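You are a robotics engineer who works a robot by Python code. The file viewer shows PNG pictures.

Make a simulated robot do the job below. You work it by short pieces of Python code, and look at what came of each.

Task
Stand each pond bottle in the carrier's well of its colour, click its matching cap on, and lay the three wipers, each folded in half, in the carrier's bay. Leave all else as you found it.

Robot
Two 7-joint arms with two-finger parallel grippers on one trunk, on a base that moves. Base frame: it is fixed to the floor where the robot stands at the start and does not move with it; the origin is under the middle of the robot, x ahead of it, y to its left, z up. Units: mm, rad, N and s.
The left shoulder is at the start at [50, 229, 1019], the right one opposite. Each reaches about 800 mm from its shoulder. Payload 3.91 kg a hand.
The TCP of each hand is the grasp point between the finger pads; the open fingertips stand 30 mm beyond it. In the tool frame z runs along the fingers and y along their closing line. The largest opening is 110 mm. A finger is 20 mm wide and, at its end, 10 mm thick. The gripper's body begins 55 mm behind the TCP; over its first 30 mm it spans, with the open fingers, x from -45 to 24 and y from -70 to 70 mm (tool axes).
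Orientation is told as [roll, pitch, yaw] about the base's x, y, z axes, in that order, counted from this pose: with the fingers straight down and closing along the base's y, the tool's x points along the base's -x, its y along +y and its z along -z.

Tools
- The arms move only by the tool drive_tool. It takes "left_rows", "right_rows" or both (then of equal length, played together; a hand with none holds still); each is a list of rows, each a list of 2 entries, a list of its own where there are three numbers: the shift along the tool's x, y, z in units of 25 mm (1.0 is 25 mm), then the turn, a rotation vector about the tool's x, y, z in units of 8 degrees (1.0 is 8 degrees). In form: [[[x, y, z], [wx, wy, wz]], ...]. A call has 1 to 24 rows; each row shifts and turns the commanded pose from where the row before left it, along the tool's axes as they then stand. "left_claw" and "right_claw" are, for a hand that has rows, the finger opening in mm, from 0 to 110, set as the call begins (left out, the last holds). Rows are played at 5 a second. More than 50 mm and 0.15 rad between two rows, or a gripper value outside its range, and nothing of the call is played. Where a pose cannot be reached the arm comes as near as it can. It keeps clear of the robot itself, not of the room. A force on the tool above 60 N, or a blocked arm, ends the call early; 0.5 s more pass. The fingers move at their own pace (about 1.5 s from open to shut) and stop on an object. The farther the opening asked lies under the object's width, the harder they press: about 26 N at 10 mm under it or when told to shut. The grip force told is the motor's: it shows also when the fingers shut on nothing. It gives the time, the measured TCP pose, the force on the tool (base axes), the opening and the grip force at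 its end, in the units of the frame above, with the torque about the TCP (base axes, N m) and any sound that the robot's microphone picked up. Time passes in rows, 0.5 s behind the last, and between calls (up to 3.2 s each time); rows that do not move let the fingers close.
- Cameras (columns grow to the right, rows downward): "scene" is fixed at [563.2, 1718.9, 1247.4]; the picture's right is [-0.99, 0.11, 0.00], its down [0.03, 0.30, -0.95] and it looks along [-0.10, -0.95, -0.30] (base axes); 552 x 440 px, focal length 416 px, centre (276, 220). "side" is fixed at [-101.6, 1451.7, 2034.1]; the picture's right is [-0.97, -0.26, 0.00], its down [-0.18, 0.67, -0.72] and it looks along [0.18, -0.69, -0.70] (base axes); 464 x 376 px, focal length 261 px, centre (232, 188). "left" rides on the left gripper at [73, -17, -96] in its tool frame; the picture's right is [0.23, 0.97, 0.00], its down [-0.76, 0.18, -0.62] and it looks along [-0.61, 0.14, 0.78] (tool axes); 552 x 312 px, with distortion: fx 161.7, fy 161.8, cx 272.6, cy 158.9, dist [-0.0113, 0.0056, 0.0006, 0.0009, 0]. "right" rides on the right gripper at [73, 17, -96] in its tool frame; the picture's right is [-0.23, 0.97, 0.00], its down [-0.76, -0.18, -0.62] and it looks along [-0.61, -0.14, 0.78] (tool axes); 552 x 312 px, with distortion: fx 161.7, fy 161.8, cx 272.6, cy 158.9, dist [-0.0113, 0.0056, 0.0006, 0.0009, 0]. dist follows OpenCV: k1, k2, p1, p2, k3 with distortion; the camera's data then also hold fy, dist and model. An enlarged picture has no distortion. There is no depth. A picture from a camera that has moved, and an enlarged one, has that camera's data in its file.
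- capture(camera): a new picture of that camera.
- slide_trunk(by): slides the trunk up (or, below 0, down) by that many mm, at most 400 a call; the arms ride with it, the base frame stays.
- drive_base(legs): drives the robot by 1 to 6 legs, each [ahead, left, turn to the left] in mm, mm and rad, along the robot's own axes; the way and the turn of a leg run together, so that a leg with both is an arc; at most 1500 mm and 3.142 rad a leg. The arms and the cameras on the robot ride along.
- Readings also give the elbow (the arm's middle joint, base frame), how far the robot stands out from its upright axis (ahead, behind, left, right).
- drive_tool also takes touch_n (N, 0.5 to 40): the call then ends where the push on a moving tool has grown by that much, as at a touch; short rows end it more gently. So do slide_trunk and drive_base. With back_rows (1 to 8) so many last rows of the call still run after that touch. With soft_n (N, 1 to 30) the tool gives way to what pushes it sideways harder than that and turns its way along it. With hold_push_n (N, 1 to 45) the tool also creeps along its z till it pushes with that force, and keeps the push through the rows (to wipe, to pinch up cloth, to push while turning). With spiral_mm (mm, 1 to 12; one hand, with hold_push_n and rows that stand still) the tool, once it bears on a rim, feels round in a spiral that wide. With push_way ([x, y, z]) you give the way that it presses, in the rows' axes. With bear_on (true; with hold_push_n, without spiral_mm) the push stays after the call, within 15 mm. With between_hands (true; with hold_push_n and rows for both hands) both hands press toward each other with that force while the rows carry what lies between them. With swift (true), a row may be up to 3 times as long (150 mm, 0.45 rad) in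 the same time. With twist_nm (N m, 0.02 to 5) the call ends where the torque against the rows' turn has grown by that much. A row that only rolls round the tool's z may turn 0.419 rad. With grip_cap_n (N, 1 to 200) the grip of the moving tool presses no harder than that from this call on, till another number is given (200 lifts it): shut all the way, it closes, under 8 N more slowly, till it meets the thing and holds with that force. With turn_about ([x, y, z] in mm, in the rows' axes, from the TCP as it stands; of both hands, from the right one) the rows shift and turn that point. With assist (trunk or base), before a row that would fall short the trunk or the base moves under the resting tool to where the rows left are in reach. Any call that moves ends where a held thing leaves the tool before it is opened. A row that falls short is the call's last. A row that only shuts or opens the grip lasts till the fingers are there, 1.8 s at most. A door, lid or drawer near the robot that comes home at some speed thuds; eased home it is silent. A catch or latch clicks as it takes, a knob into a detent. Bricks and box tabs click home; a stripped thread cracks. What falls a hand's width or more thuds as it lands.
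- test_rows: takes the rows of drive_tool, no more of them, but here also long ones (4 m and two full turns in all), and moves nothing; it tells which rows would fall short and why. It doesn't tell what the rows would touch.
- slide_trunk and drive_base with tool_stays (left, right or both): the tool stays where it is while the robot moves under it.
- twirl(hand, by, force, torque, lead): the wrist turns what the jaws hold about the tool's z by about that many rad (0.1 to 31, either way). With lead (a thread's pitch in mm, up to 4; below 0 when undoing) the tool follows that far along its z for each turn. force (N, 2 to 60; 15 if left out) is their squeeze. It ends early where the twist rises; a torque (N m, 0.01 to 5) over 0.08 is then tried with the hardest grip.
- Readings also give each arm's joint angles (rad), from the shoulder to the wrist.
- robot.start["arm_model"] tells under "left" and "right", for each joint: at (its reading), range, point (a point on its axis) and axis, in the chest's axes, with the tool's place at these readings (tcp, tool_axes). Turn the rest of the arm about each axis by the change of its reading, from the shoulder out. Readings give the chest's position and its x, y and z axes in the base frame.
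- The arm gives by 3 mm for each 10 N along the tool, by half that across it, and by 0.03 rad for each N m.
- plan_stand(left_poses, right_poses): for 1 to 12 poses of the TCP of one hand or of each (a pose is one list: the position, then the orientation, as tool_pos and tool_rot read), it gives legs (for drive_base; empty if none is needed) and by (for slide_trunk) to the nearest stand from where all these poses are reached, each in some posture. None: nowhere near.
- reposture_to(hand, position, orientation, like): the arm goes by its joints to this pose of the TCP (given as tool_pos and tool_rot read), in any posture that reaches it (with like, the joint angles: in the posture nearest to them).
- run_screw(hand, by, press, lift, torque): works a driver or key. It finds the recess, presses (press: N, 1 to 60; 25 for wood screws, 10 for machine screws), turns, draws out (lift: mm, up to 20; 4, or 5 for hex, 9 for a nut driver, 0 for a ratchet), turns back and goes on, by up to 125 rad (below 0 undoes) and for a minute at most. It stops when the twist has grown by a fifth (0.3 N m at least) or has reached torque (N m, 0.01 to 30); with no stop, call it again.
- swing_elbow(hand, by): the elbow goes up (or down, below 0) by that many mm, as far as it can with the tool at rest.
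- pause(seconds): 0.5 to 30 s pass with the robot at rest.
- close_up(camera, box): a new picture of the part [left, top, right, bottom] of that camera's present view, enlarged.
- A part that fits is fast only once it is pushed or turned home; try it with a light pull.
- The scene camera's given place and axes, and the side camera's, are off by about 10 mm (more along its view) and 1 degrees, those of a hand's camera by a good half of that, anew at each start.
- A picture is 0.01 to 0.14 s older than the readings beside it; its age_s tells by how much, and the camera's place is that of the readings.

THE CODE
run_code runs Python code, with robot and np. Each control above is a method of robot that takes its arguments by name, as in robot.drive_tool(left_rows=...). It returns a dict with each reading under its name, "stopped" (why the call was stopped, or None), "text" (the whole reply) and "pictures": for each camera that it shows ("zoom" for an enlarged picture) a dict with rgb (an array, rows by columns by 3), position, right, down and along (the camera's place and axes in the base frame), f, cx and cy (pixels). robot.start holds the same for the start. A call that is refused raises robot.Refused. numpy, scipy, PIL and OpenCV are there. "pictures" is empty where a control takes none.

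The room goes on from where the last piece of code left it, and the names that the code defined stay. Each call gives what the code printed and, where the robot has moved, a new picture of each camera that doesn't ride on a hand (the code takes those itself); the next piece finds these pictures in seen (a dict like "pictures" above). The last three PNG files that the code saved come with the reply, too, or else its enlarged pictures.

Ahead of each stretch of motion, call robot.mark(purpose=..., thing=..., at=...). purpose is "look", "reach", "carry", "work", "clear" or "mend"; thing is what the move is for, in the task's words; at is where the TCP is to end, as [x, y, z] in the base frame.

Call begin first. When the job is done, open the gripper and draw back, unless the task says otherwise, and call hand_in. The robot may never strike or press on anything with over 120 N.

Request:
begin()

```text
The code runs in /workdir/runs/start0.
t: 0.0
left_tool_pos: [56.5, 491.6, 1009.9]
left_tool_rot: [-0.005, 0.005, 0.0]
left_wrist_force: [0.0, 0.0, 0.0]
left_ft_torque: [0.0, 0.0, 0.0]
left_opening: 110.0
left_grip_force: 0.1
left_joint angles: [2.126, 0.22, 1.004, 2.173, 0.887, 1.574, 0.588]
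left_elbow: [297.8, 313.0, 1186.1]
right_tool_pos: [413.1, 36.3, 989.7]
right_tool_rot: [-0.004, 0.004, 0.0]
right_wrist_force: [0.0, 0.0, 0.0]
right_ft_torque: [0.0, 0.0, 0.0]
right_opening: 110.0
right_grip_force: 0.2
right_joint angles: [1.953, 0.133, -1.529, 1.477, -1.197, 1.698, -1.768]
right_elbow: [337.0, -249.9, 1136.2]
trunk travel left (down, up): [-239.0, 264.0]
robot x, y, heading: [1.5, -0.4, 0.002]
stands out: [460.0, 300.0, 560.0, 300.0]
chest position: [0.1, -0.0, 1019.4]
chest axes: [[1.0, 0.0, 0.0], [0.0, 1.0, 0.0], [0.0, 0.0, 1.0]]
at 0 s; pictures: scene, side
```

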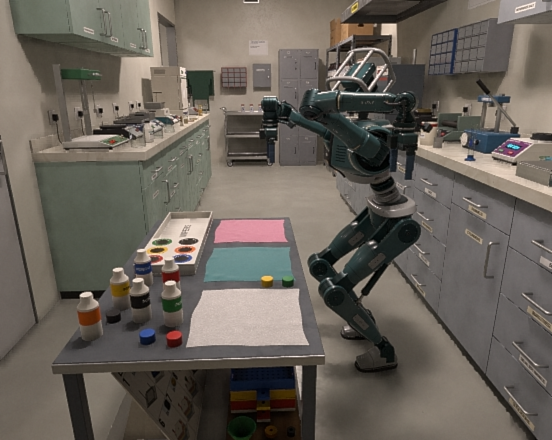

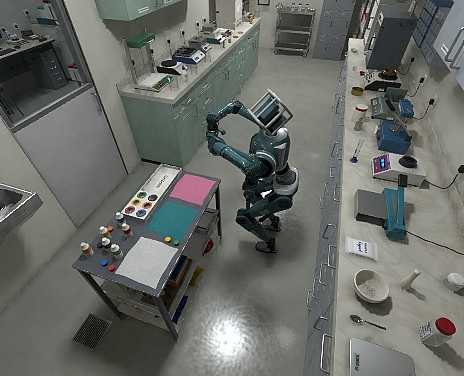

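```python
import numpy as np, json
from PIL import Image
print(robot.start.keys())
print(robot.start['text'] if 'text' in robot.start else '')
print(robot.start['arm_model'])
def save(p,name,scale=1):
    im=Image.fromarray(p['rgb'].astype(np.uint8))
    if scale!=1: im=im.resize((int(im.width*scale),int(im.height*scale)),Image.LANCZOS)
    im.save(name)
r=robot.close_up(camera='scene',box=[40,195,340,395]); z1=r['pictures']['zoom']; save(z1,'a.png',2)
print({k:v for k,v in z1.items() if k!='rgb'}, z1['rgb'].shape)
r=robot.close_up(camera='side',box=[65,155,235,305]); z2=r['pictures']['zoom']; save(z2,'b.png',2)
print({k:v for k,v in z2.items() if k!='rgb'}, z2['rgb'].shape)
r=robot.capture(camera='right'); z3=r['pictures']['right']; save(z3,'c.png',2)
print({k:v for k,v in z3.items() if k!='rgb'})
```

```text
dict_keys(['stopped', 'text', 't', 'left_tool_pos', 'left_tool_rot', 'left_wrist_force', 'left_ft_torque', 'left_opening', 'left_grip_force', 'left_joint angles', 'left_elbow', 'right_tool_pos', 'right_tool_rot', 'right_wrist_force', 'right_ft_torque', 'right_opening', 'right_grip_force', 'right_joint angles', 'right_elbow', 'trunk travel left (down, up)', 'robot x, y, heading', 'stands out', 'chest position', 'chest axes', 'pictures', 'arm_model'])
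t: 0.0
left_tool_pos: [56.5, 491.6, 1009.9]
left_tool_rot: [-0.005, 0.005, 0.0]
left_wrist_force: [0.0, 0.0, 0.0]
left_ft_torque: [0.0, 0.0, 0.0]
left_opening: 110.0
left_grip_force: 0.1
left_joint angles: [2.126, 0.22, 1.004, 2.173, 0.887, 1.574, 0.588]
left_elbow: [297.8, 313.0, 1186.1]
right_tool_pos: [413.1, 36.3, 989.7]
right_tool_rot: [-0.004, 0.004, 0.0]
right_wrist_force: [0.0, 0.0, 0.0]
right_ft_torque: [0.0, 0.0, 0.0]
right_opening: 110.0
right_grip_force: 0.2
right_joint angles: [1.953, 0.133, -1.529, 1.477, -1.197, 1.698, -1.768]
right_elbow: [337.0, -249.9, 1136.2]
trunk travel left (down, up): [-239.0, 264.0]
robot x, y, heading: [1.5, -0.4, 0.002]
stands out: [460.0, 300.0, 560.0, 300.0]
chest position: [0.1, -0.0, 1019.4]
chest axes: [[1.0, 0.0, 0.0], [0.0, 1.0, 0.0], [0.0, 0.0, 1.0]]
{'left': {'at': [2.12581, 0.21991, 1.00391, 2.17311, 0.8861, 1.57446, 0.588], 'range': [[-1.15192, 2.96706], [-0.40143, 2.56563], [-2.56563, 2.56563], [0.03491, 2.51327], [-2.86234, 2.86234], [-2.00713, 2.00713], [-3.00197, 3.00197]], 'point': [[50.0, 164.6, 0.0], [50.0, 229.0, 0.0], [127.1, 249.3, 47.8], [298.3, 313.1, 166.6], [227.1, 379.3, 179.6], [57.4, 492.5, 180.6], [57.2, 492.2, 125.6]], 'axis': [[0.0, -1.0, 0.0], [-0.527, 0.0, 0.8499], [-0.8294, -0.2182, -0.5143], [-0.345, -0.524, 0.7787], [0.832, -0.5547, -0.0047], [-0.5547, -0.832, 0.0066], [0.0045, 0.0049, 1.0]], 'slides': [False, False, False, False, False, False, False], 'tcp': [56.6, 491.5, -9.4], 'tool_axes': [[-1.0, 0.0, 0.0045], [0.0, 1.0, -0.0049], [-0.0045, -0.0049, -1.0]]}, 'right': {'at': [1.95302, 0.13352, -1.52926, 1.47637, -1.19782, 1.69838, -1.76767], 'range': [[-1.15192, 2.96706], [-0.40143, 2.56563], [-2.56563, 2.56563], [0.03491, 2.51327], [-2.86234, 2.86234], [-2.00713, 2.00713], [-3.00197, 3.00197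]], 'point': [[50.0, -164.6, 0.0], [50.0, -229.0, 0.0], [135.5, -241.4, 34.4], [337.2, -250.4, 116.4], [374.0, -161.5, 135.3], [413.5, 37.0, 160.4], [413.4, 36.8, 105.4]], 'axis': [[0.0, -1.0, 0.0], [0.373, 0.0, -0.9278], [0.9196, -0.1331, 0.3697], [-0.3778, -0.0412, 0.925], [0.194, 0.9733, 0.1226], [-0.9808, 0.1952, 0.0021], [-0.0029, -0.0042, -1.0]], 'slides': [False, False, False, False, False, False, False], 'tcp': [413.0, 36.2, -29.6], 'tool_axes': [[-1.0, -0.0004, 0.0029], [-0.0004, 1.0, -0.0042], [-0.0029, -0.0042, -1.0]]}}
{'position': array([ 563.2, 1718.9, 1247.4]), 'right': array([-0.9942,  0.1072,  0.    ]), 'down': array([ 0.0321,  0.298 , -0.954 ]), 'along': array([-0.1023, -0.9485, -0.2997]), 'f': 766.2, 'cx': 434.2, 'cy': 82.0, 'age_s': 0.104} (440, 552, 3)
{'position': array([-101.6, 1451.7, 2034.1]), 'right': array([-0.9668, -0.2554,  0.    ]), 'down': array([-0.1782,  0.6747, -0.7162]), 'along': array([ 0.1829, -0.6925, -0.6979]), 'f': 654.1, 'cx': 437.5, 'cy': 82.7, 'age_s': 0.086} (376, 464, 3)
{'position': array([ 340.6,   53.5, 1086.5]), 'right': array([ 0.2271,  0.9738, -0.0051]), 'down': array([ 0.7625, -0.1746,  0.623 ]), 'along': array([ 0.6059, -0.1454, -0.7821]), 'f': 161.7, 'cx': 272.6, 'cy': 158.9, 'fy': 161.8, 'dist': array([-0.0113,  0.0056,  0.0006,  0.0009,  0.    ]), 'model': 'radial', 'age_s': 0.1}
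at 0 s; pictures: a.png, b.png, c.png
```

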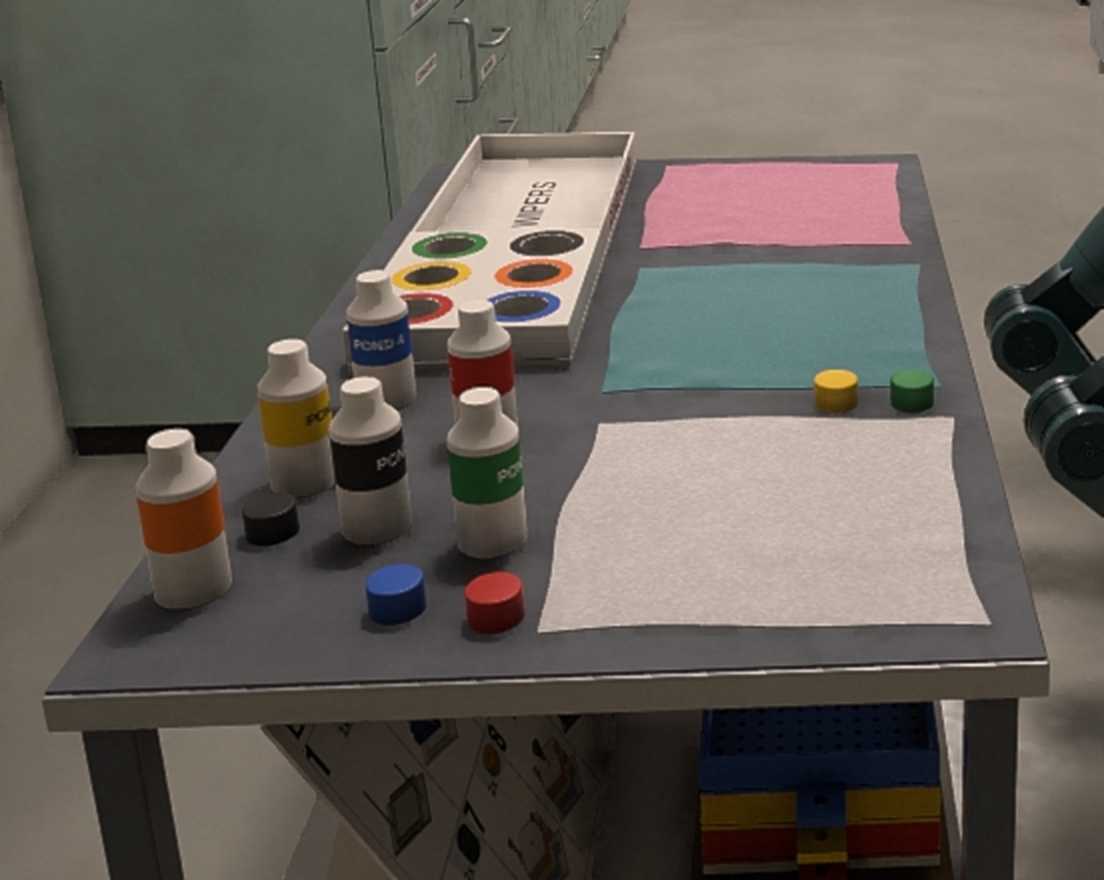

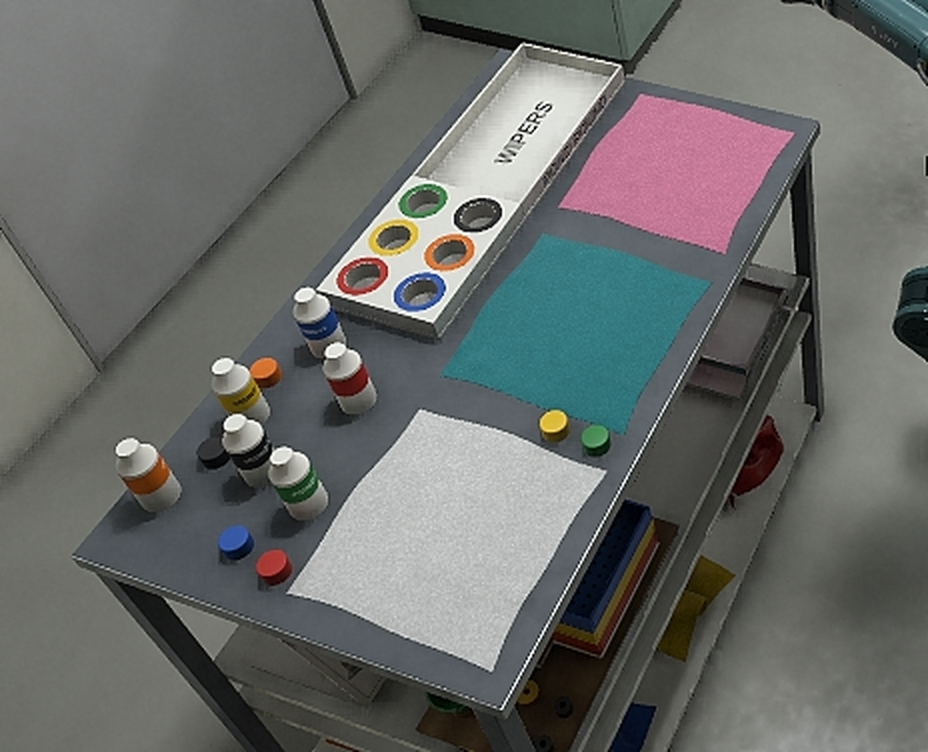

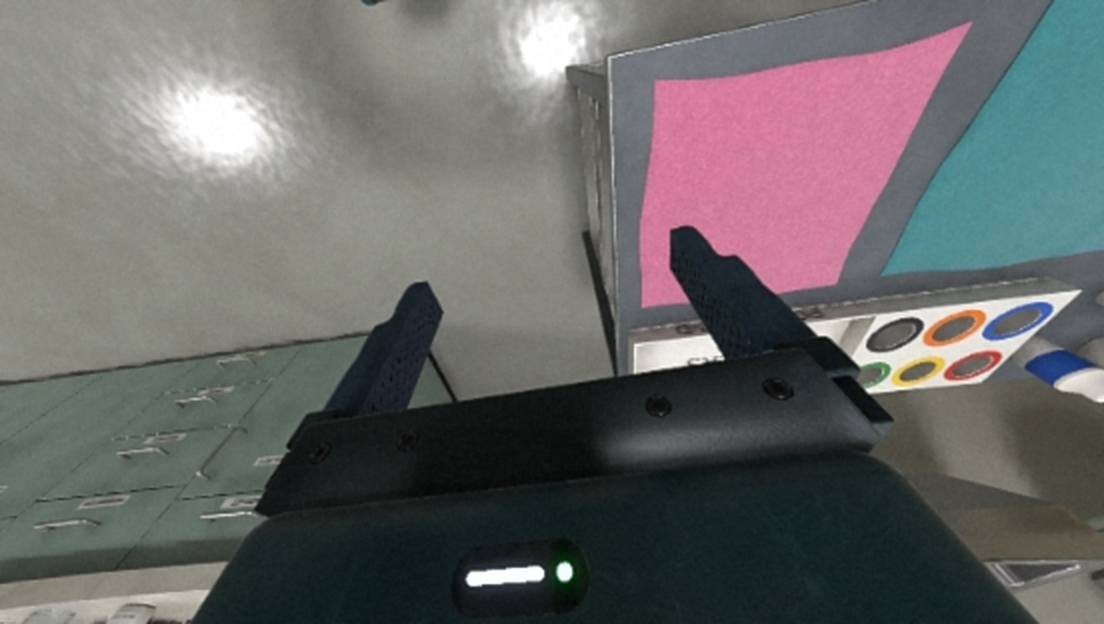

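```python
def cu(cam,box,name,scale=2):
    r=robot.close_up(camera=cam,box=box); z=r['pictures']['zoom']; save(z,name,scale)
    print(name,{k:(np.round(v,4).tolist() if isinstance(v,np.ndarray) else v) for k,v in z.items() if k!='rgb'}, z['rgb'].shape)
    return z
s1=cu('scene',[70,245,200,355],'a.png')
s2=cu('side',[70,200,160,280],'b.png')
s3=cu('side',[115,158,195,228],'c.png')
```

```text
a.png {'position': [563.2, 1718.9, 1247.4], 'right': [-0.9942, 0.1072, 0.0], 'down': [0.0321, 0.298, -0.954], 'along': [-0.1023, -0.9485, -0.2997], 'f': 1665.6, 'cx': 840.0, 'cy': -100.0, 'age_s': 0.104} (440, 552, 3)
b.png {'position': [-101.6, 1451.7, 2034.1], 'right': [-0.9668, -0.2554, 0.0], 'down': [-0.1782, 0.6747, -0.7162], 'along': [0.1829, -0.6925, -0.6979], 'f': 1226.4, 'cx': 781.9, 'cy': -56.4, 'age_s': 0.086} (376, 464, 3)
c.png {'position': [-101.6, 1451.7, 2034.1], 'right': [-0.9668, -0.2554, 0.0], 'down': [-0.1782, 0.6747, -0.7162], 'along': [0.1829, -0.6925, -0.6979], 'f': 1401.5, 'cx': 645.6, 'cy': 161.1, 'age_s': 0.086} (376, 464, 3)
at 0 s; pictures: a.png, b.png, c.png
```

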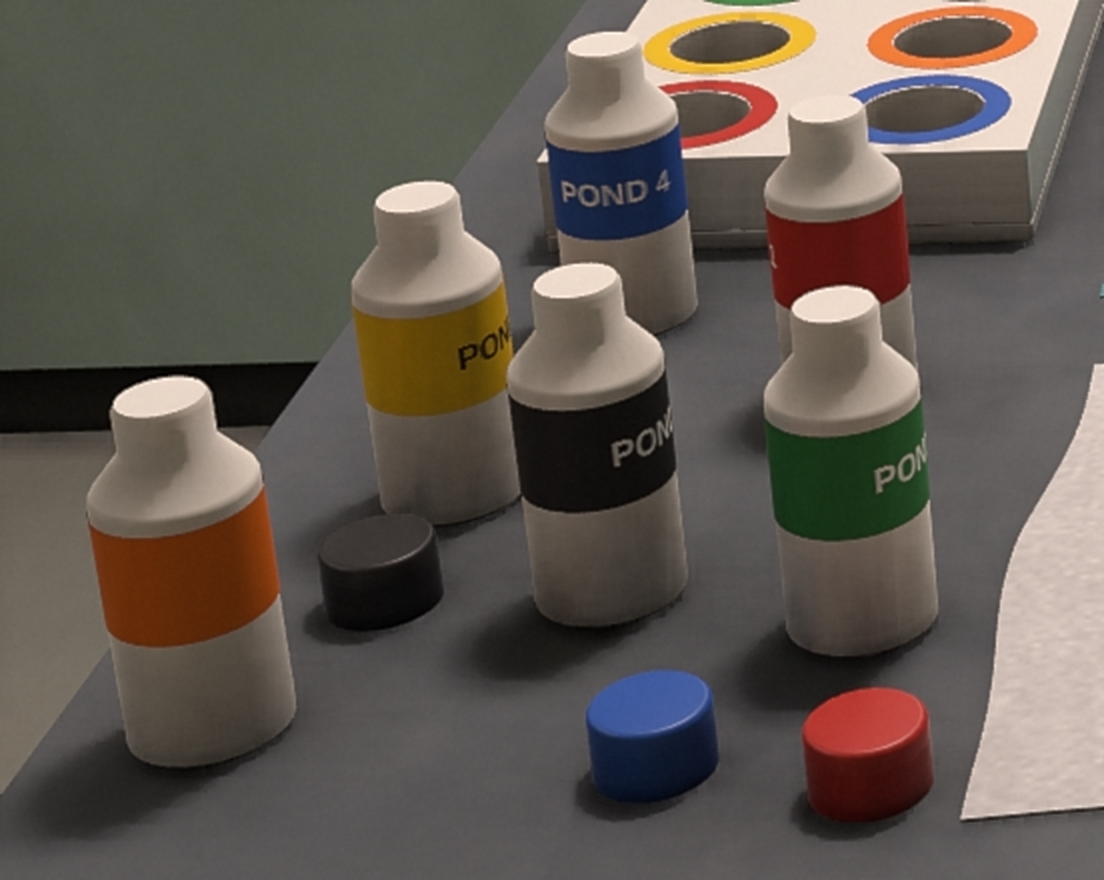

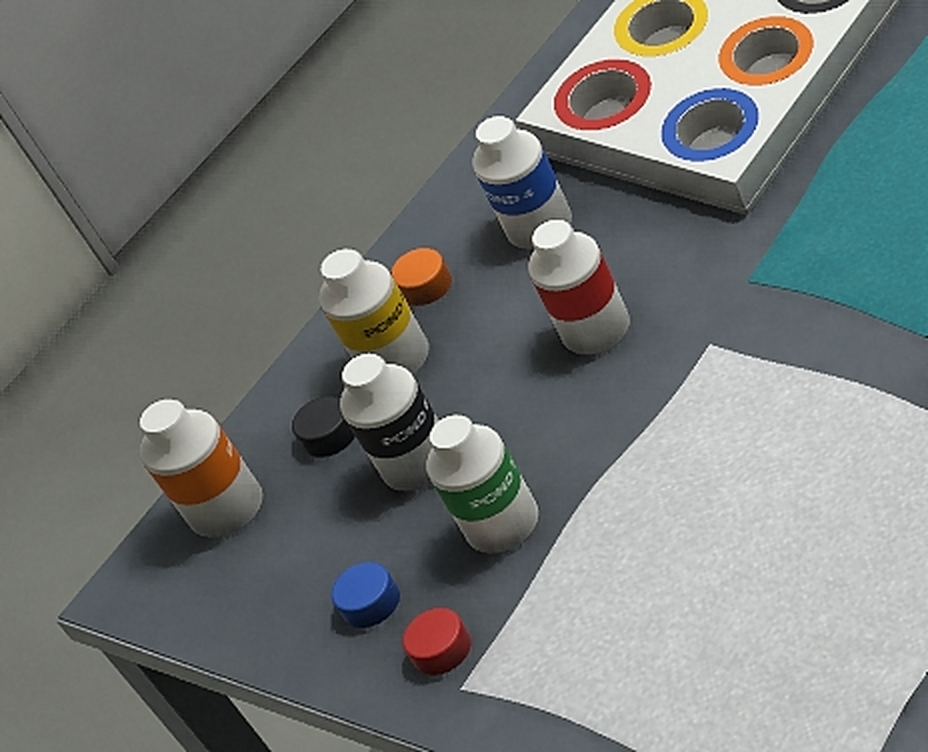

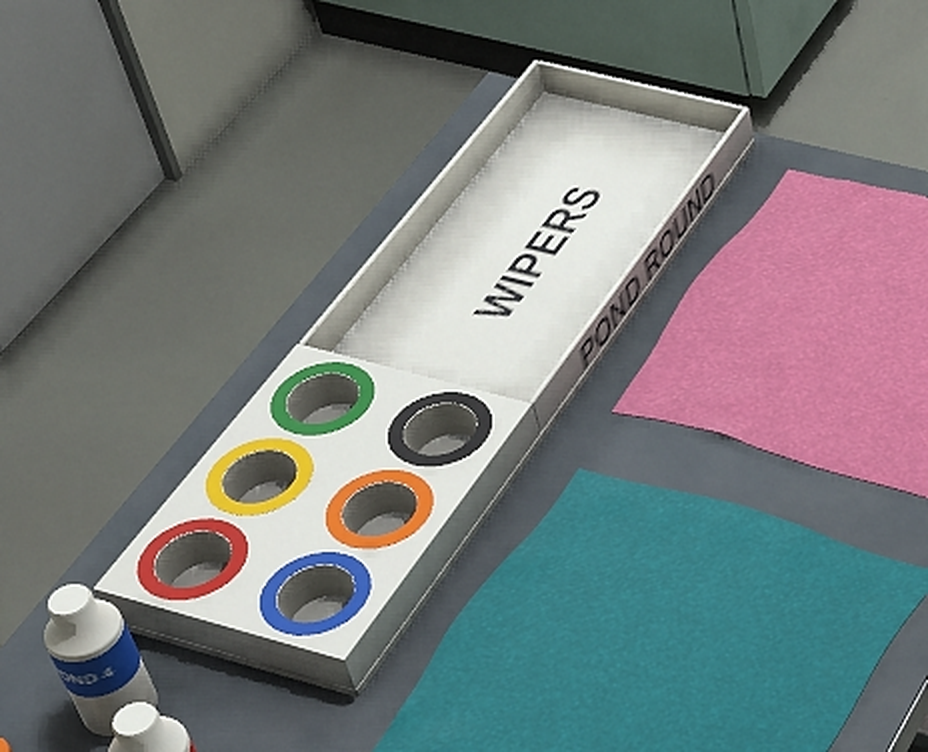

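```python
import cv2
from scipy.spatial.transform import Rotation as Rot
from scipy.optimize import least_squares
np.set_printoptions(precision=1,suppress=True,linewidth=160)
def camR(p):
    R=np.array([p['right'],p['down'],p['along']],float).T
    u,s,vt=np.linalg.svd(R); return u@vt
def Kd(p):
    K=np.array([[p['f'],0,p['cx']],[0,p.get('fy',p['f']),p['cy']],[0,0,1]],float)
    d=np.array(p['dist'],float) if p.get('dist') is not None else np.zeros(5)
    return K,d
def ray(p,u,v):
    K,d=Kd(p)
    x=cv2.undistortPoints(np.array([[[u,v]]],float),K,d)[0,0]
    r=camR(p)@np.array([x[0],x[1],1.]); return np.array(p['position'],float), r/np.linalg.norm(r)
def proj(p,X):
    X=np.atleast_2d(np.array(X,float)); K,d=Kd(p)
    Xc=(X-p['position'])@camR(p)
    uv,_=cv2.projectPoints(Xc,np.zeros(3),np.zeros(3),K,d); return uv[:,0]
def onz(p,u,v,z):
    o,r=ray(p,u,v); return o+r*(z-o[2])/r[2]
def tri(obs):
    A=np.zeros((3,3));b=np.zeros(3);L=[]
    for p,u,v in obs:
        o,r=ray(p,u,v); M=np.eye(3)-np.outer(r,r); A+=M;b+=M@o;L.append((o,M))
    X=np.linalg.solve(A,b); return X,[round(float(np.linalg.norm(M@(X-o))),1) for o,M in L]
h=lambda p,u,v:(p,u/2,v/2)
PTS={
'tab_nl':[h(z1,47,692),h(z2,74,557)],
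'tab_nr':[h(z1,1046,660),h(z2,503,708)],
'tab_fr':[h(z1,917,154),h(z2,818,120),h(z3,608,57)],
'w1':[h(z1,539,631),h(z2,288,594)],'w2':[h(z1,990,624),h(z2,493,670)],'w3':[h(z1,953,418),h(z2,606,470)],'w4':[h(z1,599,424),h(z2,420,409)],
't1':[h(z1,603,391),h(z2,442,374)],'t2':[h(z1,939,386),h(z2,624,433)],'t3':[h(z1,919,264),h(z2,711,283)],'t4':[h(z1,639,267),h(z2,541,235),h(z3,881,275)],
'p1':[h(z1,640,247),h(z2,559,207),h(z3,839,283)],'p2':[h(z1,911,243),h(z2,725,253),h(z3,973,21)],'p3':[h(z1,898,163),h(z2,795,133),h(z3,655,80)],'p4':[h(z1,666,165),h(z2,640,95),h(z3,641,307)],
'W_black':[h(z1,547,242),h(s3,440,428),h(z3,895,333)],
'W_orange':[h(s1,952,37),h(s3,380,509),h(z3,955,327)],
'W_blue':[h(s1,927,108),h(s3,316,593),h(z3,1018,320)],
'W_green':[h(z1,449,244),h(s3,323,398)],
'W_yellow':[h(s1,730,42),h(s3,260,476),h(z3,918,371)],
'W_red':[h(s1,692,114),h(s3,193,558),h(z3,973,366)],
'B_orange':[h(s1,160,398),h(s2,162,417)],
'B_yellow':[h(s1,416,198),h(s2,341,265)],
'B_black':[h(s1,576,281),h(s2,363,370)],
'B_green':[h(s1,835,305),h(s2,451,432)],
'B_red':[h(s1,827,110),h(s2,552,235)],
'B_blue':[h(s1,603,45),h(s2,495,130)],
'C_black':[h(s1,377,543),h(s2,318,419)],
'C_blue':[h(s1,649,704),h(s2,362,586)],
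'C_red':[h(s1,866,722),h(s2,434,633)],
'C_yellow':[h(z1,836,379),h(z2,553,420)],
'C_green':[h(z1,912,379),h(z2,595,435)],
'car_nr':[h(s1,1027,150),h(s3,346,660),h(z3,1081,291)],
'car_fr':[h(z1,634,132),h(s3,750,108)],
'car_fl':[h(z1,478,134),h(s3,537,61)],
}
for k,o in PTS.items(): print(k,*tri(o), '' if len(o)<3 else tri(o[:2])[0])
```

```text
tab_nl [928.1 974.5 730.4] [1.2, 1.2] 
tab_nr [ 393.3 1012.7  739.8] [5.0, 5.0] 
tab_fr [341.5 103.4 746.8] [6.8, 0.8, 7.5] [337.3 109.1 750.1]
w1 [670.2 957.8 739.4] [3.0, 3.0] 
w2 [418.8 981.3 743.4] [5.3, 5.3] 
w3 [400.1 736.3 747.2] [4.8, 4.8] 
w4 [651.1 709.9 741.3] [2.8, 2.8] 
t1 [651.  656.7 741.5] [2.4, 2.4] 
t2 [401.2 683.3 746.3] [3.6, 3.6] 
t3 [381.6 442.8 749.8] [2.2, 2.2] 
t4 [634.3 410.  741.3] [3.9, 3.7, 2.2] [631.4 419.  747.7]
p1 [633.1 359.7 743.6] [1.6, 1.3, 0.9] [632.  362.7 745.5]
p2 [386.1 380.8 744.2] [7.5, 1.6, 7.5] [381.6 389.4 750.1]
p3 [366.1 139.8 748.5] [5.5, 1.7, 7.1] [362.1 144.1 750.7]
p4 [612.8 117.1 747.2] [1.3, 1.4, 1.1] [611.7 120.9 749. ]
W_black [710.3 427.8 775. ] [2.2, 3.7, 3.5] [709.5 432.7 779.8]
W_orange [715.6 496.9 773.5] [2.1, 3.2, 2.5] [714.5 501.3 777.6]
W_blue [719.5 565.3 772.6] [3.4, 4.4, 2.5] [717.4 571.7 778.3]
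W_green [794.1 426.  778.3] [0.7, 0.7] 
W_yellow [799.6 491.4 773. ] [1.6, 2.9, 2.8] [799.  494.5 776.4]
W_red [803.8 560.2 772.4] [2.6, 3.9, 2.3] [802.2 564.6 776.7]
B_orange [878.6 887.6 833.4] [1.1, 1.1] 
B_yellow [842.  768.3 835.8] [1.2, 1.2] 
B_black [783.1 831.8 836.2] [1.8, 1.8] 
B_green [708.3 856.8 837.3] [2.3, 2.3] 
B_red [728.6 717.5 838.3] [1.8, 1.8] 
B_blue [810.  651.5 837.4] [1.1, 1.1] 
C_black [848.1 828.2 754.9] [2.3, 2.3] 
C_blue [754.9 920.6 754.3] [2.7, 2.7] 
C_red [696.5 936.9 755.5] [3.0, 3.0] 
C_yellow [480.3 698.2 763.4] [4.1, 4.1] 
C_green [425.  705.  763.8] [4.0, 4.0] 
car_nr [681.6 603.4 770.8] [4.3, 3.2, 2.6] [678.  610.7 776.3]
car_fr [645.3  97.4 780.3] [0.1, 0.1] 
car_fl [812.8  86.5 779.6] [0.6, 0.6]
at 0 s; pictures: none, as the robot has not moved
```

```python
s4=cu('scene',[250,170,480,400],'a.png')
s5=cu('side',[180,130,340,280],'b.png')
for P in ([800,491,830],[878,887,830],[425,705,790]):
    print(P, robot.plan_stand(left_poses=[P+[0,0,0]])['text'])
    print(P, robot.plan_stand(right_poses=[P+[0,0,0]])['text'])
r=robot.capture(camera='left'); z4=r['pictures']['left']; save(z4,'c.png',2)
```

```text
a.png {'position': [563.2, 1718.9, 1247.4], 'right': [-0.9942, 0.1072, 0.0], 'down': [0.0321, 0.298, -0.954], 'along': [-0.1023, -0.9485, -0.2997], 'f': 796.6, 'cx': 105.7, 'cy': 95.7, 'age_s': 0.104} (440, 552, 3)
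b.png {'position': [-101.6, 1451.7, 2034.1], 'right': [-0.9668, -0.2554, 0.0], 'down': [-0.1782, 0.6747, -0.7162], 'along': [0.1829, -0.6925, -0.6979], 'f': 654.1, 'cx': 161.8, 'cy': 145.4, 'age_s': 0.086} (376, 464, 3)
[800, 491, 830] legs: [[675.0, -225.0, 0.0]]
by: 0.0
[800, 491, 830] legs: [[75.0, 525.0, 0.0], [0.0, 0.0, 1.047]]
by: 0.0
[878, 887, 830] legs: [[1200.0, 375.0, 0.0]]
by: 0.0
[878, 887, 830] legs: [[1200.0, 1200.0, 0.0]]
by: 0.0
[425, 705, 790] legs: [[0.0, 225.0, 0.0]]
by: 0.0
[425, 705, 790] legs: [[75.0, 600.0, 0.0]]
by: 0.0
at 0 s; pictures: scene, side, a.png, b.png, c.png
```

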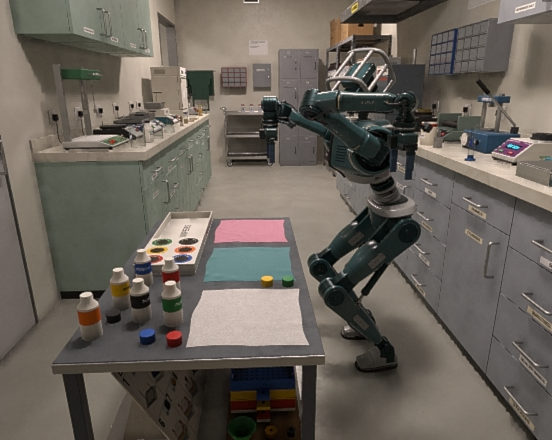

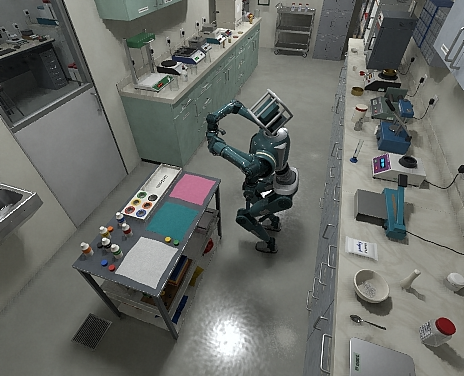

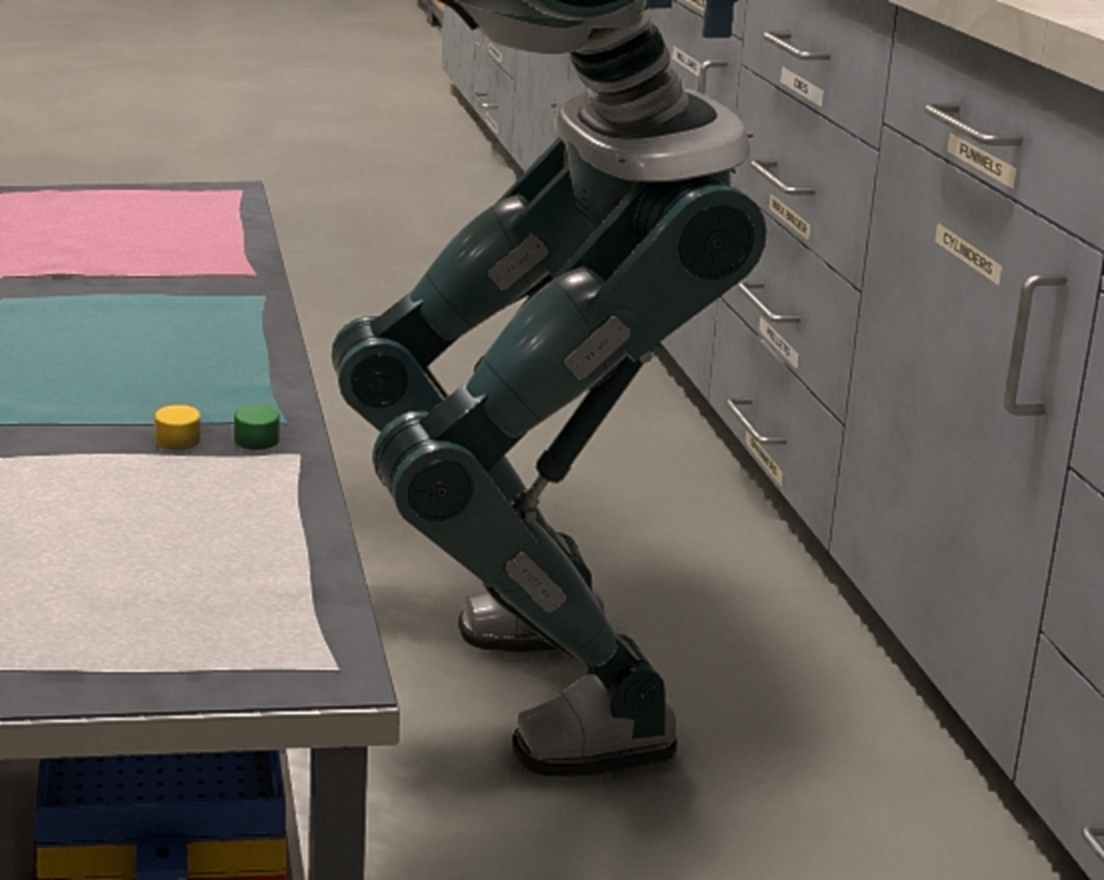

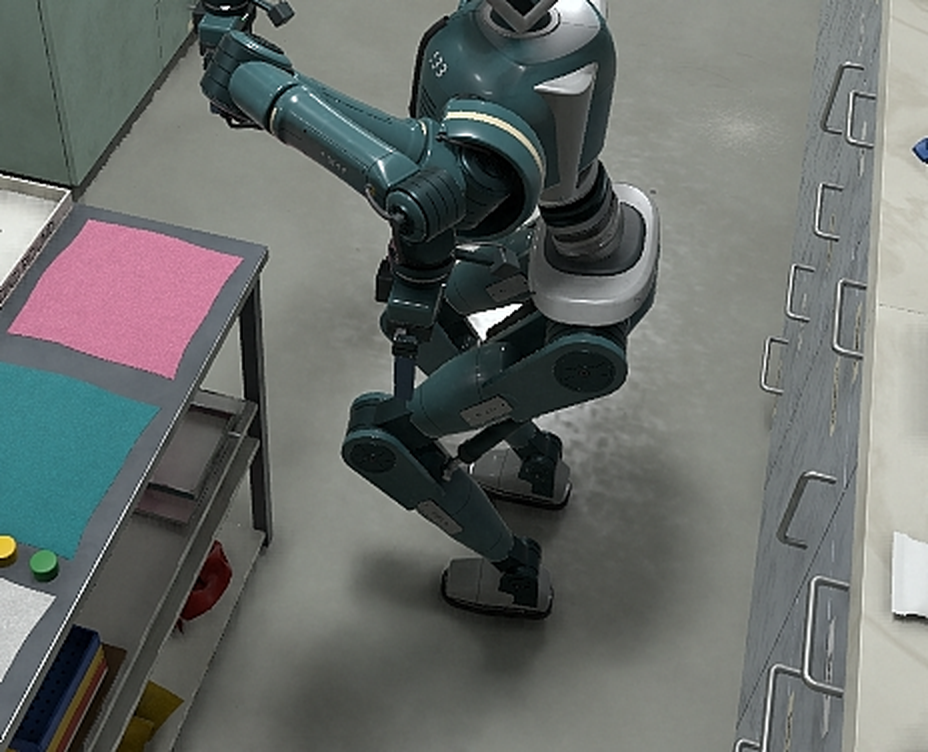

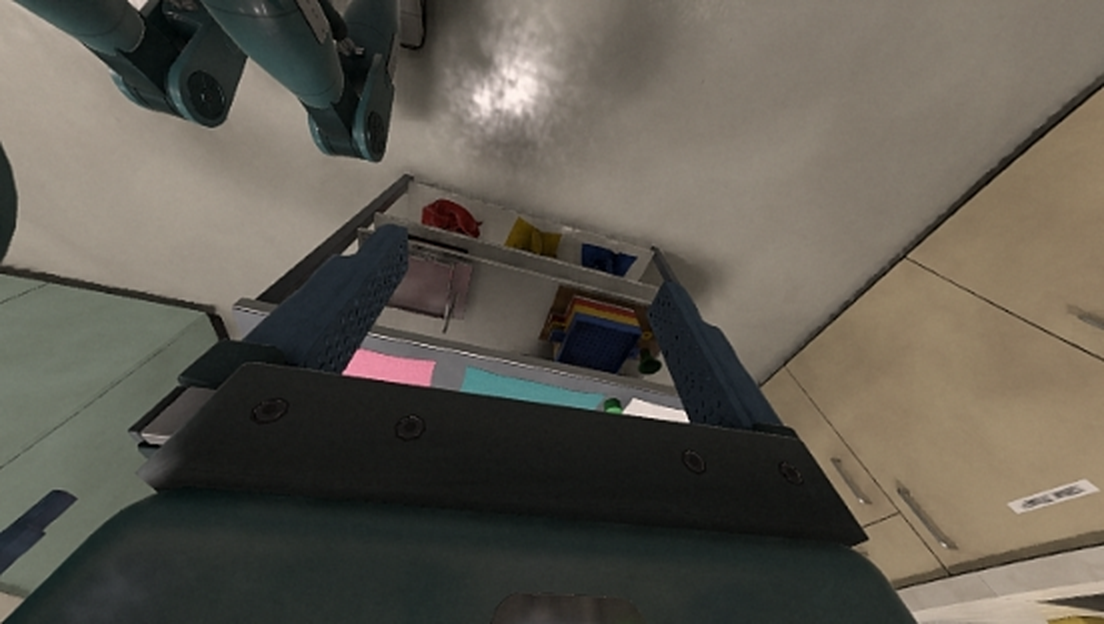

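```python
print('knee L',tri([h(s4,440,491),h(s5,371,453)]),'hip',tri([h(s4,715,243),h(s5,586,370)]),'toe',tri([h(s4,514,745),h(s5,441,595)]))
for uv in [(830,555),(1013,778)]: print('cab foot',onz(s4,uv[0]/2,uv[1]/2,0))
print('cab foot side',onz(s5,738/2,740/2,0),onz(s5,775/2,420/2,0))
print('orange cap',onz(s2,419/2,269/2,757))
AM=robot.start['arm_model']
def fk(side,q,full=False):
    m=AM[side]; R=np.eye(3); t=np.zeros(3); pts=[];axs=[]
    for i in range(7):
        a=np.array(m['axis'][i]);a=a/np.linalg.norm(a); p=np.array(m['point'][i])
        pts.append(R@p+t); axs.append(R@a)
        Ri=Rot.from_rotvec(a*(q[i]-m['at'][i])).as_matrix()
        t=R@(p-Ri@p)+t; R=R@Ri
    T=np.array(m['tool_axes']).T
    out=(R@np.array(m['tcp'])+t, R@T)
    return out+(pts,axs) if full else out
R0=np.diag([-1.,1.,-1.])
def rpy2R(r): return Rot.from_euler('xyz',r).as_matrix()@R0
def R2rpy(R): return Rot.from_matrix(R@R0.T).as_euler('xyz')
def ik(side,P,R,base,cz=1019.4,q0=None,w=3):
    Rb=Rot.from_euler('z',base[2]).as_matrix()
    Pc=Rb.T@(np.array(P,float)-[base[0],base[1],cz]); Rc=Rb.T@R
    rg=np.array(AM[side]['range']); q0=np.array(AM[side]['at']) if q0 is None else np.array(q0)
    def f(q):
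        p,r=fk(side,q); return np.r_[p-Pc,300*Rot.from_matrix(r@Rc.T).as_rotvec(),w*(q-q0)]
    s=least_squares(f,np.clip(q0,rg[:,0]+.03,rg[:,1]-.03),bounds=(rg[:,0]+.02,rg[:,1]-.02))
    e=f(s.x); return s.x,np.linalg.norm(e[:3]),np.linalg.norm(e[3:6])/300
p,r,pts,axs=fk('left',AM['left']['at'],True)
print(np.linalg.norm(pts[3]-pts[1]),np.linalg.norm(pts[5]-pts[3]),np.linalg.norm(p-pts[5]))
for q4 in (0.035,0.3,0.6,2.51):
    q=np.array(AM['left']['at']);q[3]=q4;_,_,pts,_=fk('left',q,True);print(q4,np.linalg.norm(pts[5]-pts[1]))
TG={'Bo':(878,888,855),'Bo_up':(878,888,900),'By':(842,768,855),'Bg':(708,857,855),'Bb':(810,651,855),'Wg':(794,426,860),'Wg_up':(794,426,930),'Wk':(710,428,860),'Cbk':(848,828,778),'Cb':(755,921,778),'Cy':(480,698,778),'Cg':(425,705,778)}
for base,cz in (((55,690,-1.15),1019),((55,690,-1.15),1100),((55,640,-1.0),1080)):
    print(base,cz)
    for k,P in TG.items():
        q,e,er=ik('left',P,R0,base,cz); print('  ',k,np.round(q,2).tolist(),round(e,1),round(er,3))
```

```text
knee L (array([151.6, 185.5, 414.9]), [7.0, 7.0]) hip (array([-143.2,  174.9,  685. ]), [2.6, 2.6]) toe (array([ 29.2, 165.4,  52.3]), [7.2, 7.2])
cab foot [-596.3 -303.4    0. ]
cab foot [-568.7  214.9    0. ]
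cab foot side [-499.4  284.2    0. ] [-547.  -437.8   -0. ]
orange cap [855.3 712.8 757. ]
310.6143267784022 300.6878281540508 190.0043157404589
0.035 610.5960564523784
0.3 609.1254680795494
0.6 594.5863210261592
2.51 227.70919809214664
(55, 690, -1.15) 1019
   Bo [1.85, 1.27, 1.62, 0.25, 1.24, 1.57, 2.77] 1.8 0.004
   Bo_up [2.09, 1.27, 1.41, 0.18, 1.21, 1.65, 2.8] 3.8 0.008
   By [1.78, 0.73, 1.64, 0.97, 1.32, 1.49, 2.61] 0.2 0.0
   Bg [1.89, 0.6, 1.56, 1.66, 1.32, 1.38, 2.05] 0.1 0.0
   Bb [1.73, 0.42, 1.64, 1.15, 1.38, 1.51, 2.73] 0.1 0.0
   Wg [1.65, 0.11, 1.59, 1.08, 1.57, 1.53, 2.98] 42.3 0.148
   Wg_up [1.71, 0.12, 1.45, 1.06, 1.57, 1.67, 2.98] 47.6 0.155
   Wk [1.62, -0.11, 1.55, 1.35, 1.57, 1.6, 2.98] 22.3 0.083
   Cbk [1.64, 0.91, 1.84, 0.85, 1.32, 1.36, 2.57] 0.2 0.001
   Cb [1.86, 0.91, 1.76, 1.31, 1.28, 1.22, 2.13] 0.1 0.0
   Cy [1.75, -0.19, 1.94, 2.49, 1.69, 1.24, 2.0] 19.1 0.04
   Cg [1.68, -0.23, 1.97, 2.49, 1.69, 1.29, 2.04] 57.5 0.119
(55, 690, -1.15) 1100
   Bo [1.33, 1.28, 2.01, 0.23, 1.38, 1.45, 2.78] 3.0 0.006
   Bo_up [1.65, 1.27, 1.8, 0.26, 1.27, 1.51, 2.77] 1.7 0.004
   By [1.62, 0.76, 1.83, 0.95, 1.37, 1.36, 2.61] 0.2 0.0
   Bg [1.81, 0.66, 1.79, 1.65, 1.4, 1.2, 2.03] 0.1 0.0
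   Bb [1.6, 0.44, 1.8, 1.14, 1.44, 1.36, 2.73] 0.1 0.0
   Wg [1.57, 0.13, 1.76, 1.06, 1.57, 1.36, 2.98] 40.0 0.147
   Wg_up [1.64, 0.11, 1.61, 1.08, 1.57, 1.51, 2.98] 41.8 0.147
   Wk [1.58, -0.1, 1.75, 1.34, 1.57, 1.38, 2.98] 20.4 0.083
   Cbk [1.35, 0.96, 2.07, 0.72, 1.41, 1.26, 2.61] 0.4 0.001
   Cb [1.67, 1.0, 2.04, 1.23, 1.31, 1.07, 2.15] 0.2 0.0
   Cy [1.77, 0.0, 2.32, 2.47, 2.08, 0.96, 1.74] 0.1 0.0
   Cg [1.7, -0.03, 2.42, 2.49, 2.18, 0.98, 1.71] 29.6 0.05
(55, 640, -1.0) 1080
   Bo [1.44, 1.19, 1.81, 0.15, 1.46, 1.48, 2.79] 11.1 0.023
   Bo_up [1.65, 1.19, 1.68, 0.15, 1.38, 1.55, 2.8] 10.5 0.022
   By [1.62, 0.66, 1.78, 0.87, 1.39, 1.42, 2.62] 0.2 0.0
   Bg [1.77, 0.55, 1.75, 1.59, 1.4, 1.28, 2.04] 0.1 0.0
   Bb [1.62, 0.34, 1.75, 1.1, 1.44, 1.41, 2.72] 0.1 0.0
   Wg [1.58, 0.02, 1.71, 1.04, 1.57, 1.41, 2.98] 37.2 0.133
   Wg_up [1.65, 0.01, 1.57, 1.05, 1.57, 1.56, 2.98] 39.6 0.135
   Wk [1.58, -0.21, 1.69, 1.32, 1.57, 1.45, 2.98] 16.1 0.064
   Cbk [1.38, 0.88, 1.97, 0.62, 1.43, 1.33, 2.64] 0.4 0.001
   Cb [1.61, 0.87, 1.98, 1.16, 1.36, 1.18, 2.16] 0.2 0.0
   Cy [1.77, -0.13, 2.24, 2.48, 1.98, 1.03, 1.74] 0.1 0.0
   Cg [1.7, -0.13, 2.31, 2.49, 2.04, 1.05, 1.71] 34.4 0.062
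at 0 s; pictures: none, as the robot has not moved
```

```python
l1=cu('left',[105,80,365,225],'a.png')
r1=cu('right',[280,0,552,210],'b.png')
```

```text
a.png {'position': [-17.2, 475.3, 1107.2], 'right': [-0.2269, 0.9739, -0.0051], 'down': [0.7635, 0.1811, 0.6199], 'along': [0.6046, 0.1368, -0.7847], 'f': 341.0, 'cx': 356.5, 'cy': 171.0, 'age_s': 0.08} (315, 552, 3)
b.png {'position': [340.6, 53.5, 1086.5], 'right': [0.2271, 0.9738, -0.0051], 'down': [0.7625, -0.1746, 0.623], 'along': [0.6059, -0.1454, -0.7821], 'f': 240.9, 'cx': 131.9, 'cy': 238.2, 'age_s': 0.1} (315, 552, 3)
at 0 s; pictures: a.png, b.png
```

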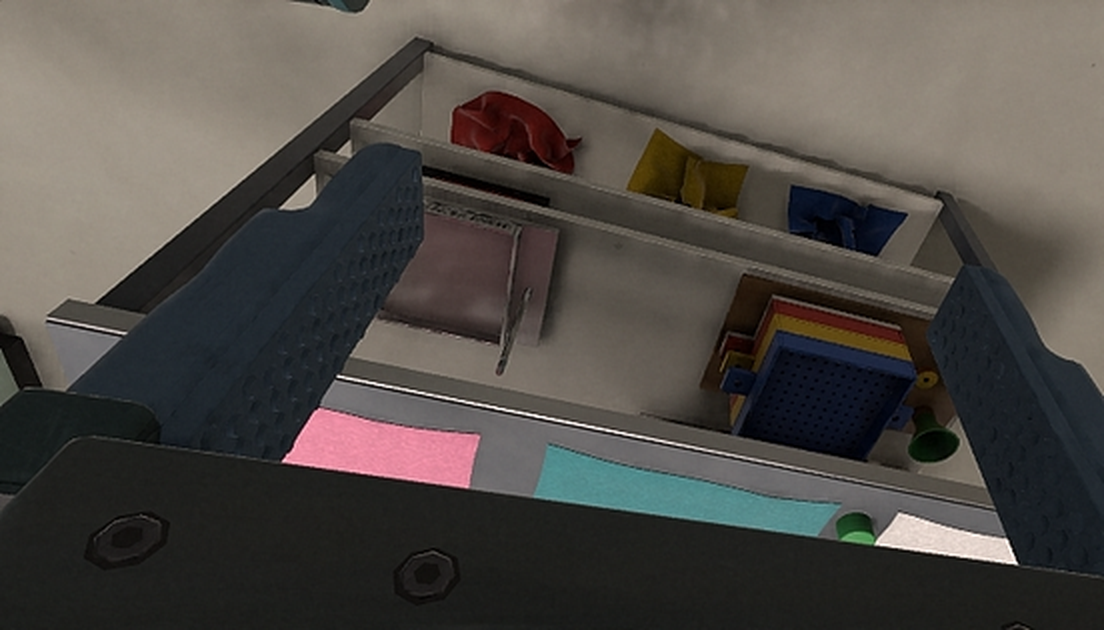

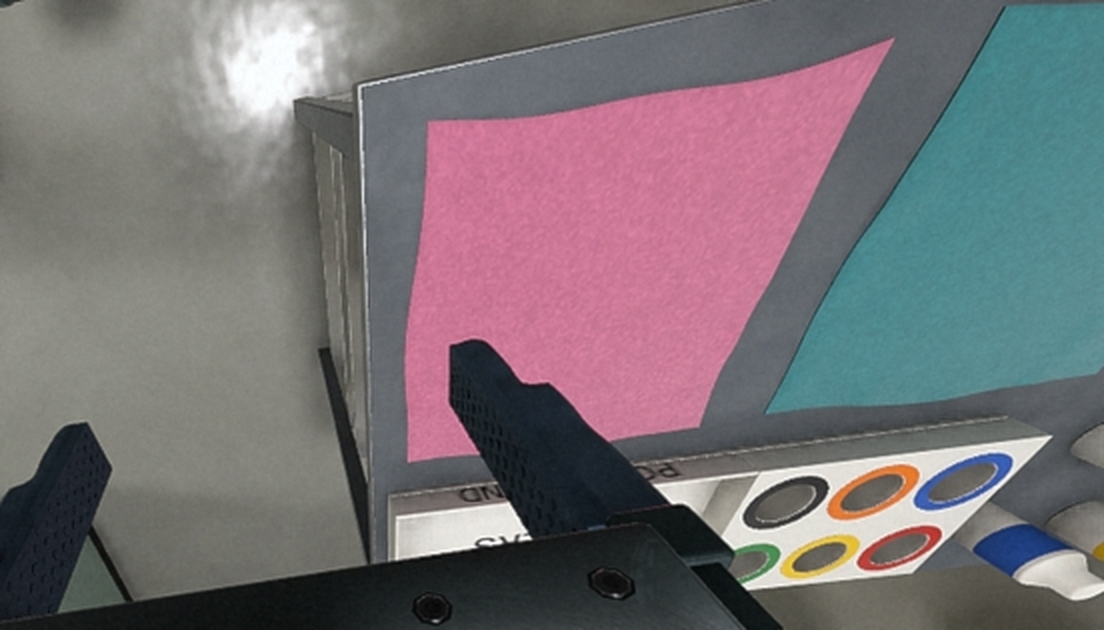

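```python
def camid(p):
    P=np.array(p['position'])
    for n,c in (('scene',[563.2,1718.9,1247.4]),('side',[-101.6,1451.7,2034.1]),('right',[340.6,53.5,1086.5]),('left',[-17.2,475.3,1107.2])):
        if np.linalg.norm(P-c)<2: return n
OB={k:[o for o in v if o[0] is not z3] for k,v in PTS.items()}
for k,uv in {'tab_fr':(360,86),'p3':(429,122),'p2':(895,38),'p1':(699,427),'p4':(408,462),'t4':(765,413),'t1':(1097,373),'W_black':(786,502),'W_orange':(875,492),'W_blue':(965,481),'W_yellow':(820,555),'W_red':(900,547),'car_nr':(1052,436),'car_fr':(391,515)}.items(): OB[k].append(h(r1,*uv))
for k,uv in {'tab_fr':(47,319),'p2':(480,434),'t3':(549,444),'t2':(840,505),'w3':(898,513)}.items(): OB[k].append(h(l1,*uv))
names=list(OB); cams=['scene','side','right','left']
def corr(p,c):
    q=dict(p); R=Rot.from_rotvec(c[3:]).as_matrix()@camR(p)
    q['position']=np.array(p['position'])+c[:3]; q['right'],q['down'],q['along']=R.T; return q
grp=lambda k:('tab' if k[0] in 'wtp' else k[:2] if k[:2] in('W_','B_','C_') else 'W_')
G=['tab','W_','B_','C_']
X0=np.array([tri(OB[k])[0] for k in names])
def res(x):
    C=x[:24].reshape(4,6); Z=x[24:28]; X=x[28:].reshape(-1,3); r=[]
    for i,k in enumerate(names):
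        for p,u,v in OB[k]:
            q=corr(p,C[cams.index(camid(p))]); r+=list((proj(q,X[i])[0]-[u,v])/0.7)
        r.append((X[i,2]-Z[G.index(grp(k))])/1.0)
    for j in range(4):
        sp,sr=((8,.012) if j<2 else (4,.007)); r+=list(C[j,:3]/sp)+list(C[j,3:]/sr)
    return np.array(r)
s=least_squares(res,np.r_[np.zeros(24),745,775,838,760,X0.ravel()],x_scale=np.r_[np.tile([1,1,1,.001,.001,.001],4),np.ones(4+X0.size)],loss='soft_l1')
CC=dict(zip(cams,s.x[:24].reshape(4,6))); print({k:(v[:3].round(1).tolist(),np.degrees(v[3:]).round(2).tolist()) for k,v in CC.items()})
print(s.x[24:28], np.sqrt(np.mean(s.fun**2)))
MAP=dict(zip(names,s.x[28:].reshape(-1,3)))
for k,v in MAP.items(): print(k,v)
fix=lambda p:corr(p,CC[camid(p)])
MAP['C_orange']=onz(fix(s2),419/2,269/2,s.x[27]); print(MAP['C_orange'])
```

```text
{'scene': ([5.1, -8.3, -3.3], [0.29, -0.28, 0.2]), 'side': ([-0.6, 5.6, 0.9], [0.09, 0.01, 0.31]), 'right': ([-2.3, -1.5, 2.9], [0.52, -0.32, 0.34]), 'left': ([1.1, 1.8, -2.0], [0.25, 0.05, 0.21])}
[739.5 773.4 836.3 757.2] 0.46313066848381773
tab_nl [926.6 991.1 739.1]
tab_nr [ 402.  1020.1  738.5]
tab_fr [349.  107.1 739.1]
w1 [675.9 967.3 740. ]
w2 [426.9 987.  739.6]
w3 [409.2 739.7 739.7]
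w4 [658.6 719.6 739.4]
t1 [659.  666.2 739.2]
t2 [410.8 687.8 739.6]
t3 [392.5 443.1 739.7]
t4 [641.8 421.4 739.4]
p1 [642.7 369.8 739.7]
p2 [392.8 390.8 740.1]
p3 [374.4 144.7 739.7]
p4 [624.4 123.2 739.8]
W_black [718.6 440.5 774.1]
W_orange [722.8 511.  773.9]
W_blue [725.2 579.8 773.9]
W_green [802.7 435.  773.6]
W_yellow [806.3 505.2 773.4]
W_red [808.8 574.5 773.5]
B_orange [880.3 901.5 836.2]
B_yellow [846.1 781.  836.1]
B_black [787.5 843.7 836.4]
B_green [713.8 867.4 836.6]
B_red [735.  727.8 836.2]
B_blue [815.9 663.  835.9]
C_black [851.1 841.6 757.3]
C_blue [758.9 932.9 756.9]
C_red [701.5 948.  757.2]
C_yellow [489.2 703.5 757.3]
C_green [434.3 709.6 757.2]
car_nr [686.5 618.7 772.5]
car_fr [656.9 100.3 771.9]
car_fl [823.   94.  773.2]
[858.1 726.1 757.2]
at 0 s; pictures: none, as the robot has not moved
```

```python
ST={}
def upd(r,show=True):
    ST.update({k:v for k,v in r.items() if k not in('pictures','text')})
    if show: print(r['text'])
    return r
upd(robot.start,False)
robot.mark(purpose='reach',thing='green pond bottle',at=[714,867,851])
r=upd(robot.drive_base(legs=[[60,724,0],[0,0,-1.22]]))
r=upd(robot.slide_trunk(by=60))
p=robot.capture(camera='left')['pictures']['left']; save(p,'a.png',2); L0=p
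```

```text
t: 9.7
left_tool_pos: [541.6, 831.8, 1009.8]
left_tool_rot: [-0.005, 0.005, -1.206]
left_wrist_force: [0.0, 0.1, -0.2]
left_ft_torque: [-0.01, 0.0, 0.0]
left_opening: 110.0
left_grip_force: 0.1
left_joint angles: [2.126, 0.22, 1.004, 2.173, 0.887, 1.574, 0.588]
left_elbow: [461.0, 541.9, 1185.9]
right_tool_pos: [242.9, 336.7, 989.5]
right_tool_rot: [-0.004, 0.003, -1.206]
right_wrist_force: [-0.1, 0.0, 0.2]
right_ft_torque: [0.0, -0.02, 0.01]
right_opening: 110.0
right_grip_force: 0.0
right_joint angles: [1.953, 0.134, -1.529, 1.477, -1.197, 1.698, -1.768]
right_elbow: [-51.9, 305.1, 1136.2]
trunk travel left (down, up): [-239.0, 264.0]
robot x, y, heading: [62.5, 706.7, -1.205]
stands out: [460.0, 300.0, 560.0, 300.0]
chest position: [62.1, 709.7, 1019.5]
chest axes: [[0.3561, -0.9344, 0.0], [0.9344, 0.3561, -0.0001], [0.0001, 0.0001, 1.0]]
t: 11.0
left_tool_pos: [541.4, 831.6, 1069.3]
left_tool_rot: [-0.005, 0.005, -1.206]
left_wrist_force: [0.0, 0.0, 0.0]
left_ft_torque: [0.0, 0.0, -0.01]
left_opening: 110.0
left_grip_force: 0.1
left_joint angles: [2.124, 0.222, 1.004, 2.173, 0.887, 1.574, 0.586]
left_elbow: [460.8, 541.9, 1245.0]
right_tool_pos: [242.7, 336.3, 1048.8]
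right_tool_rot: [-0.005, 0.003, -1.206]
right_wrist_force: [-0.3, -0.2, 0.2]
right_ft_torque: [0.02, -0.05, 0.0]
right_opening: 110.0
right_grip_force: 0.1
right_joint angles: [1.955, 0.134, -1.532, 1.477, -1.197, 1.696, -1.768]
right_elbow: [-52.2, 305.0, 1196.1]
trunk travel left (down, up): [-299.0, 204.0]
robot x, y, heading: [62.5, 706.7, -1.207]
stands out: [460.0, 300.0, 560.0, 310.0]
chest position: [62.2, 709.6, 1079.0]
chest axes: [[0.3559, -0.9345, -0.0001], [0.9345, 0.3559, 0.0], [0.0001, -0.0001, 1.0]]
at 11 s; pictures: scene, side, a.png
```

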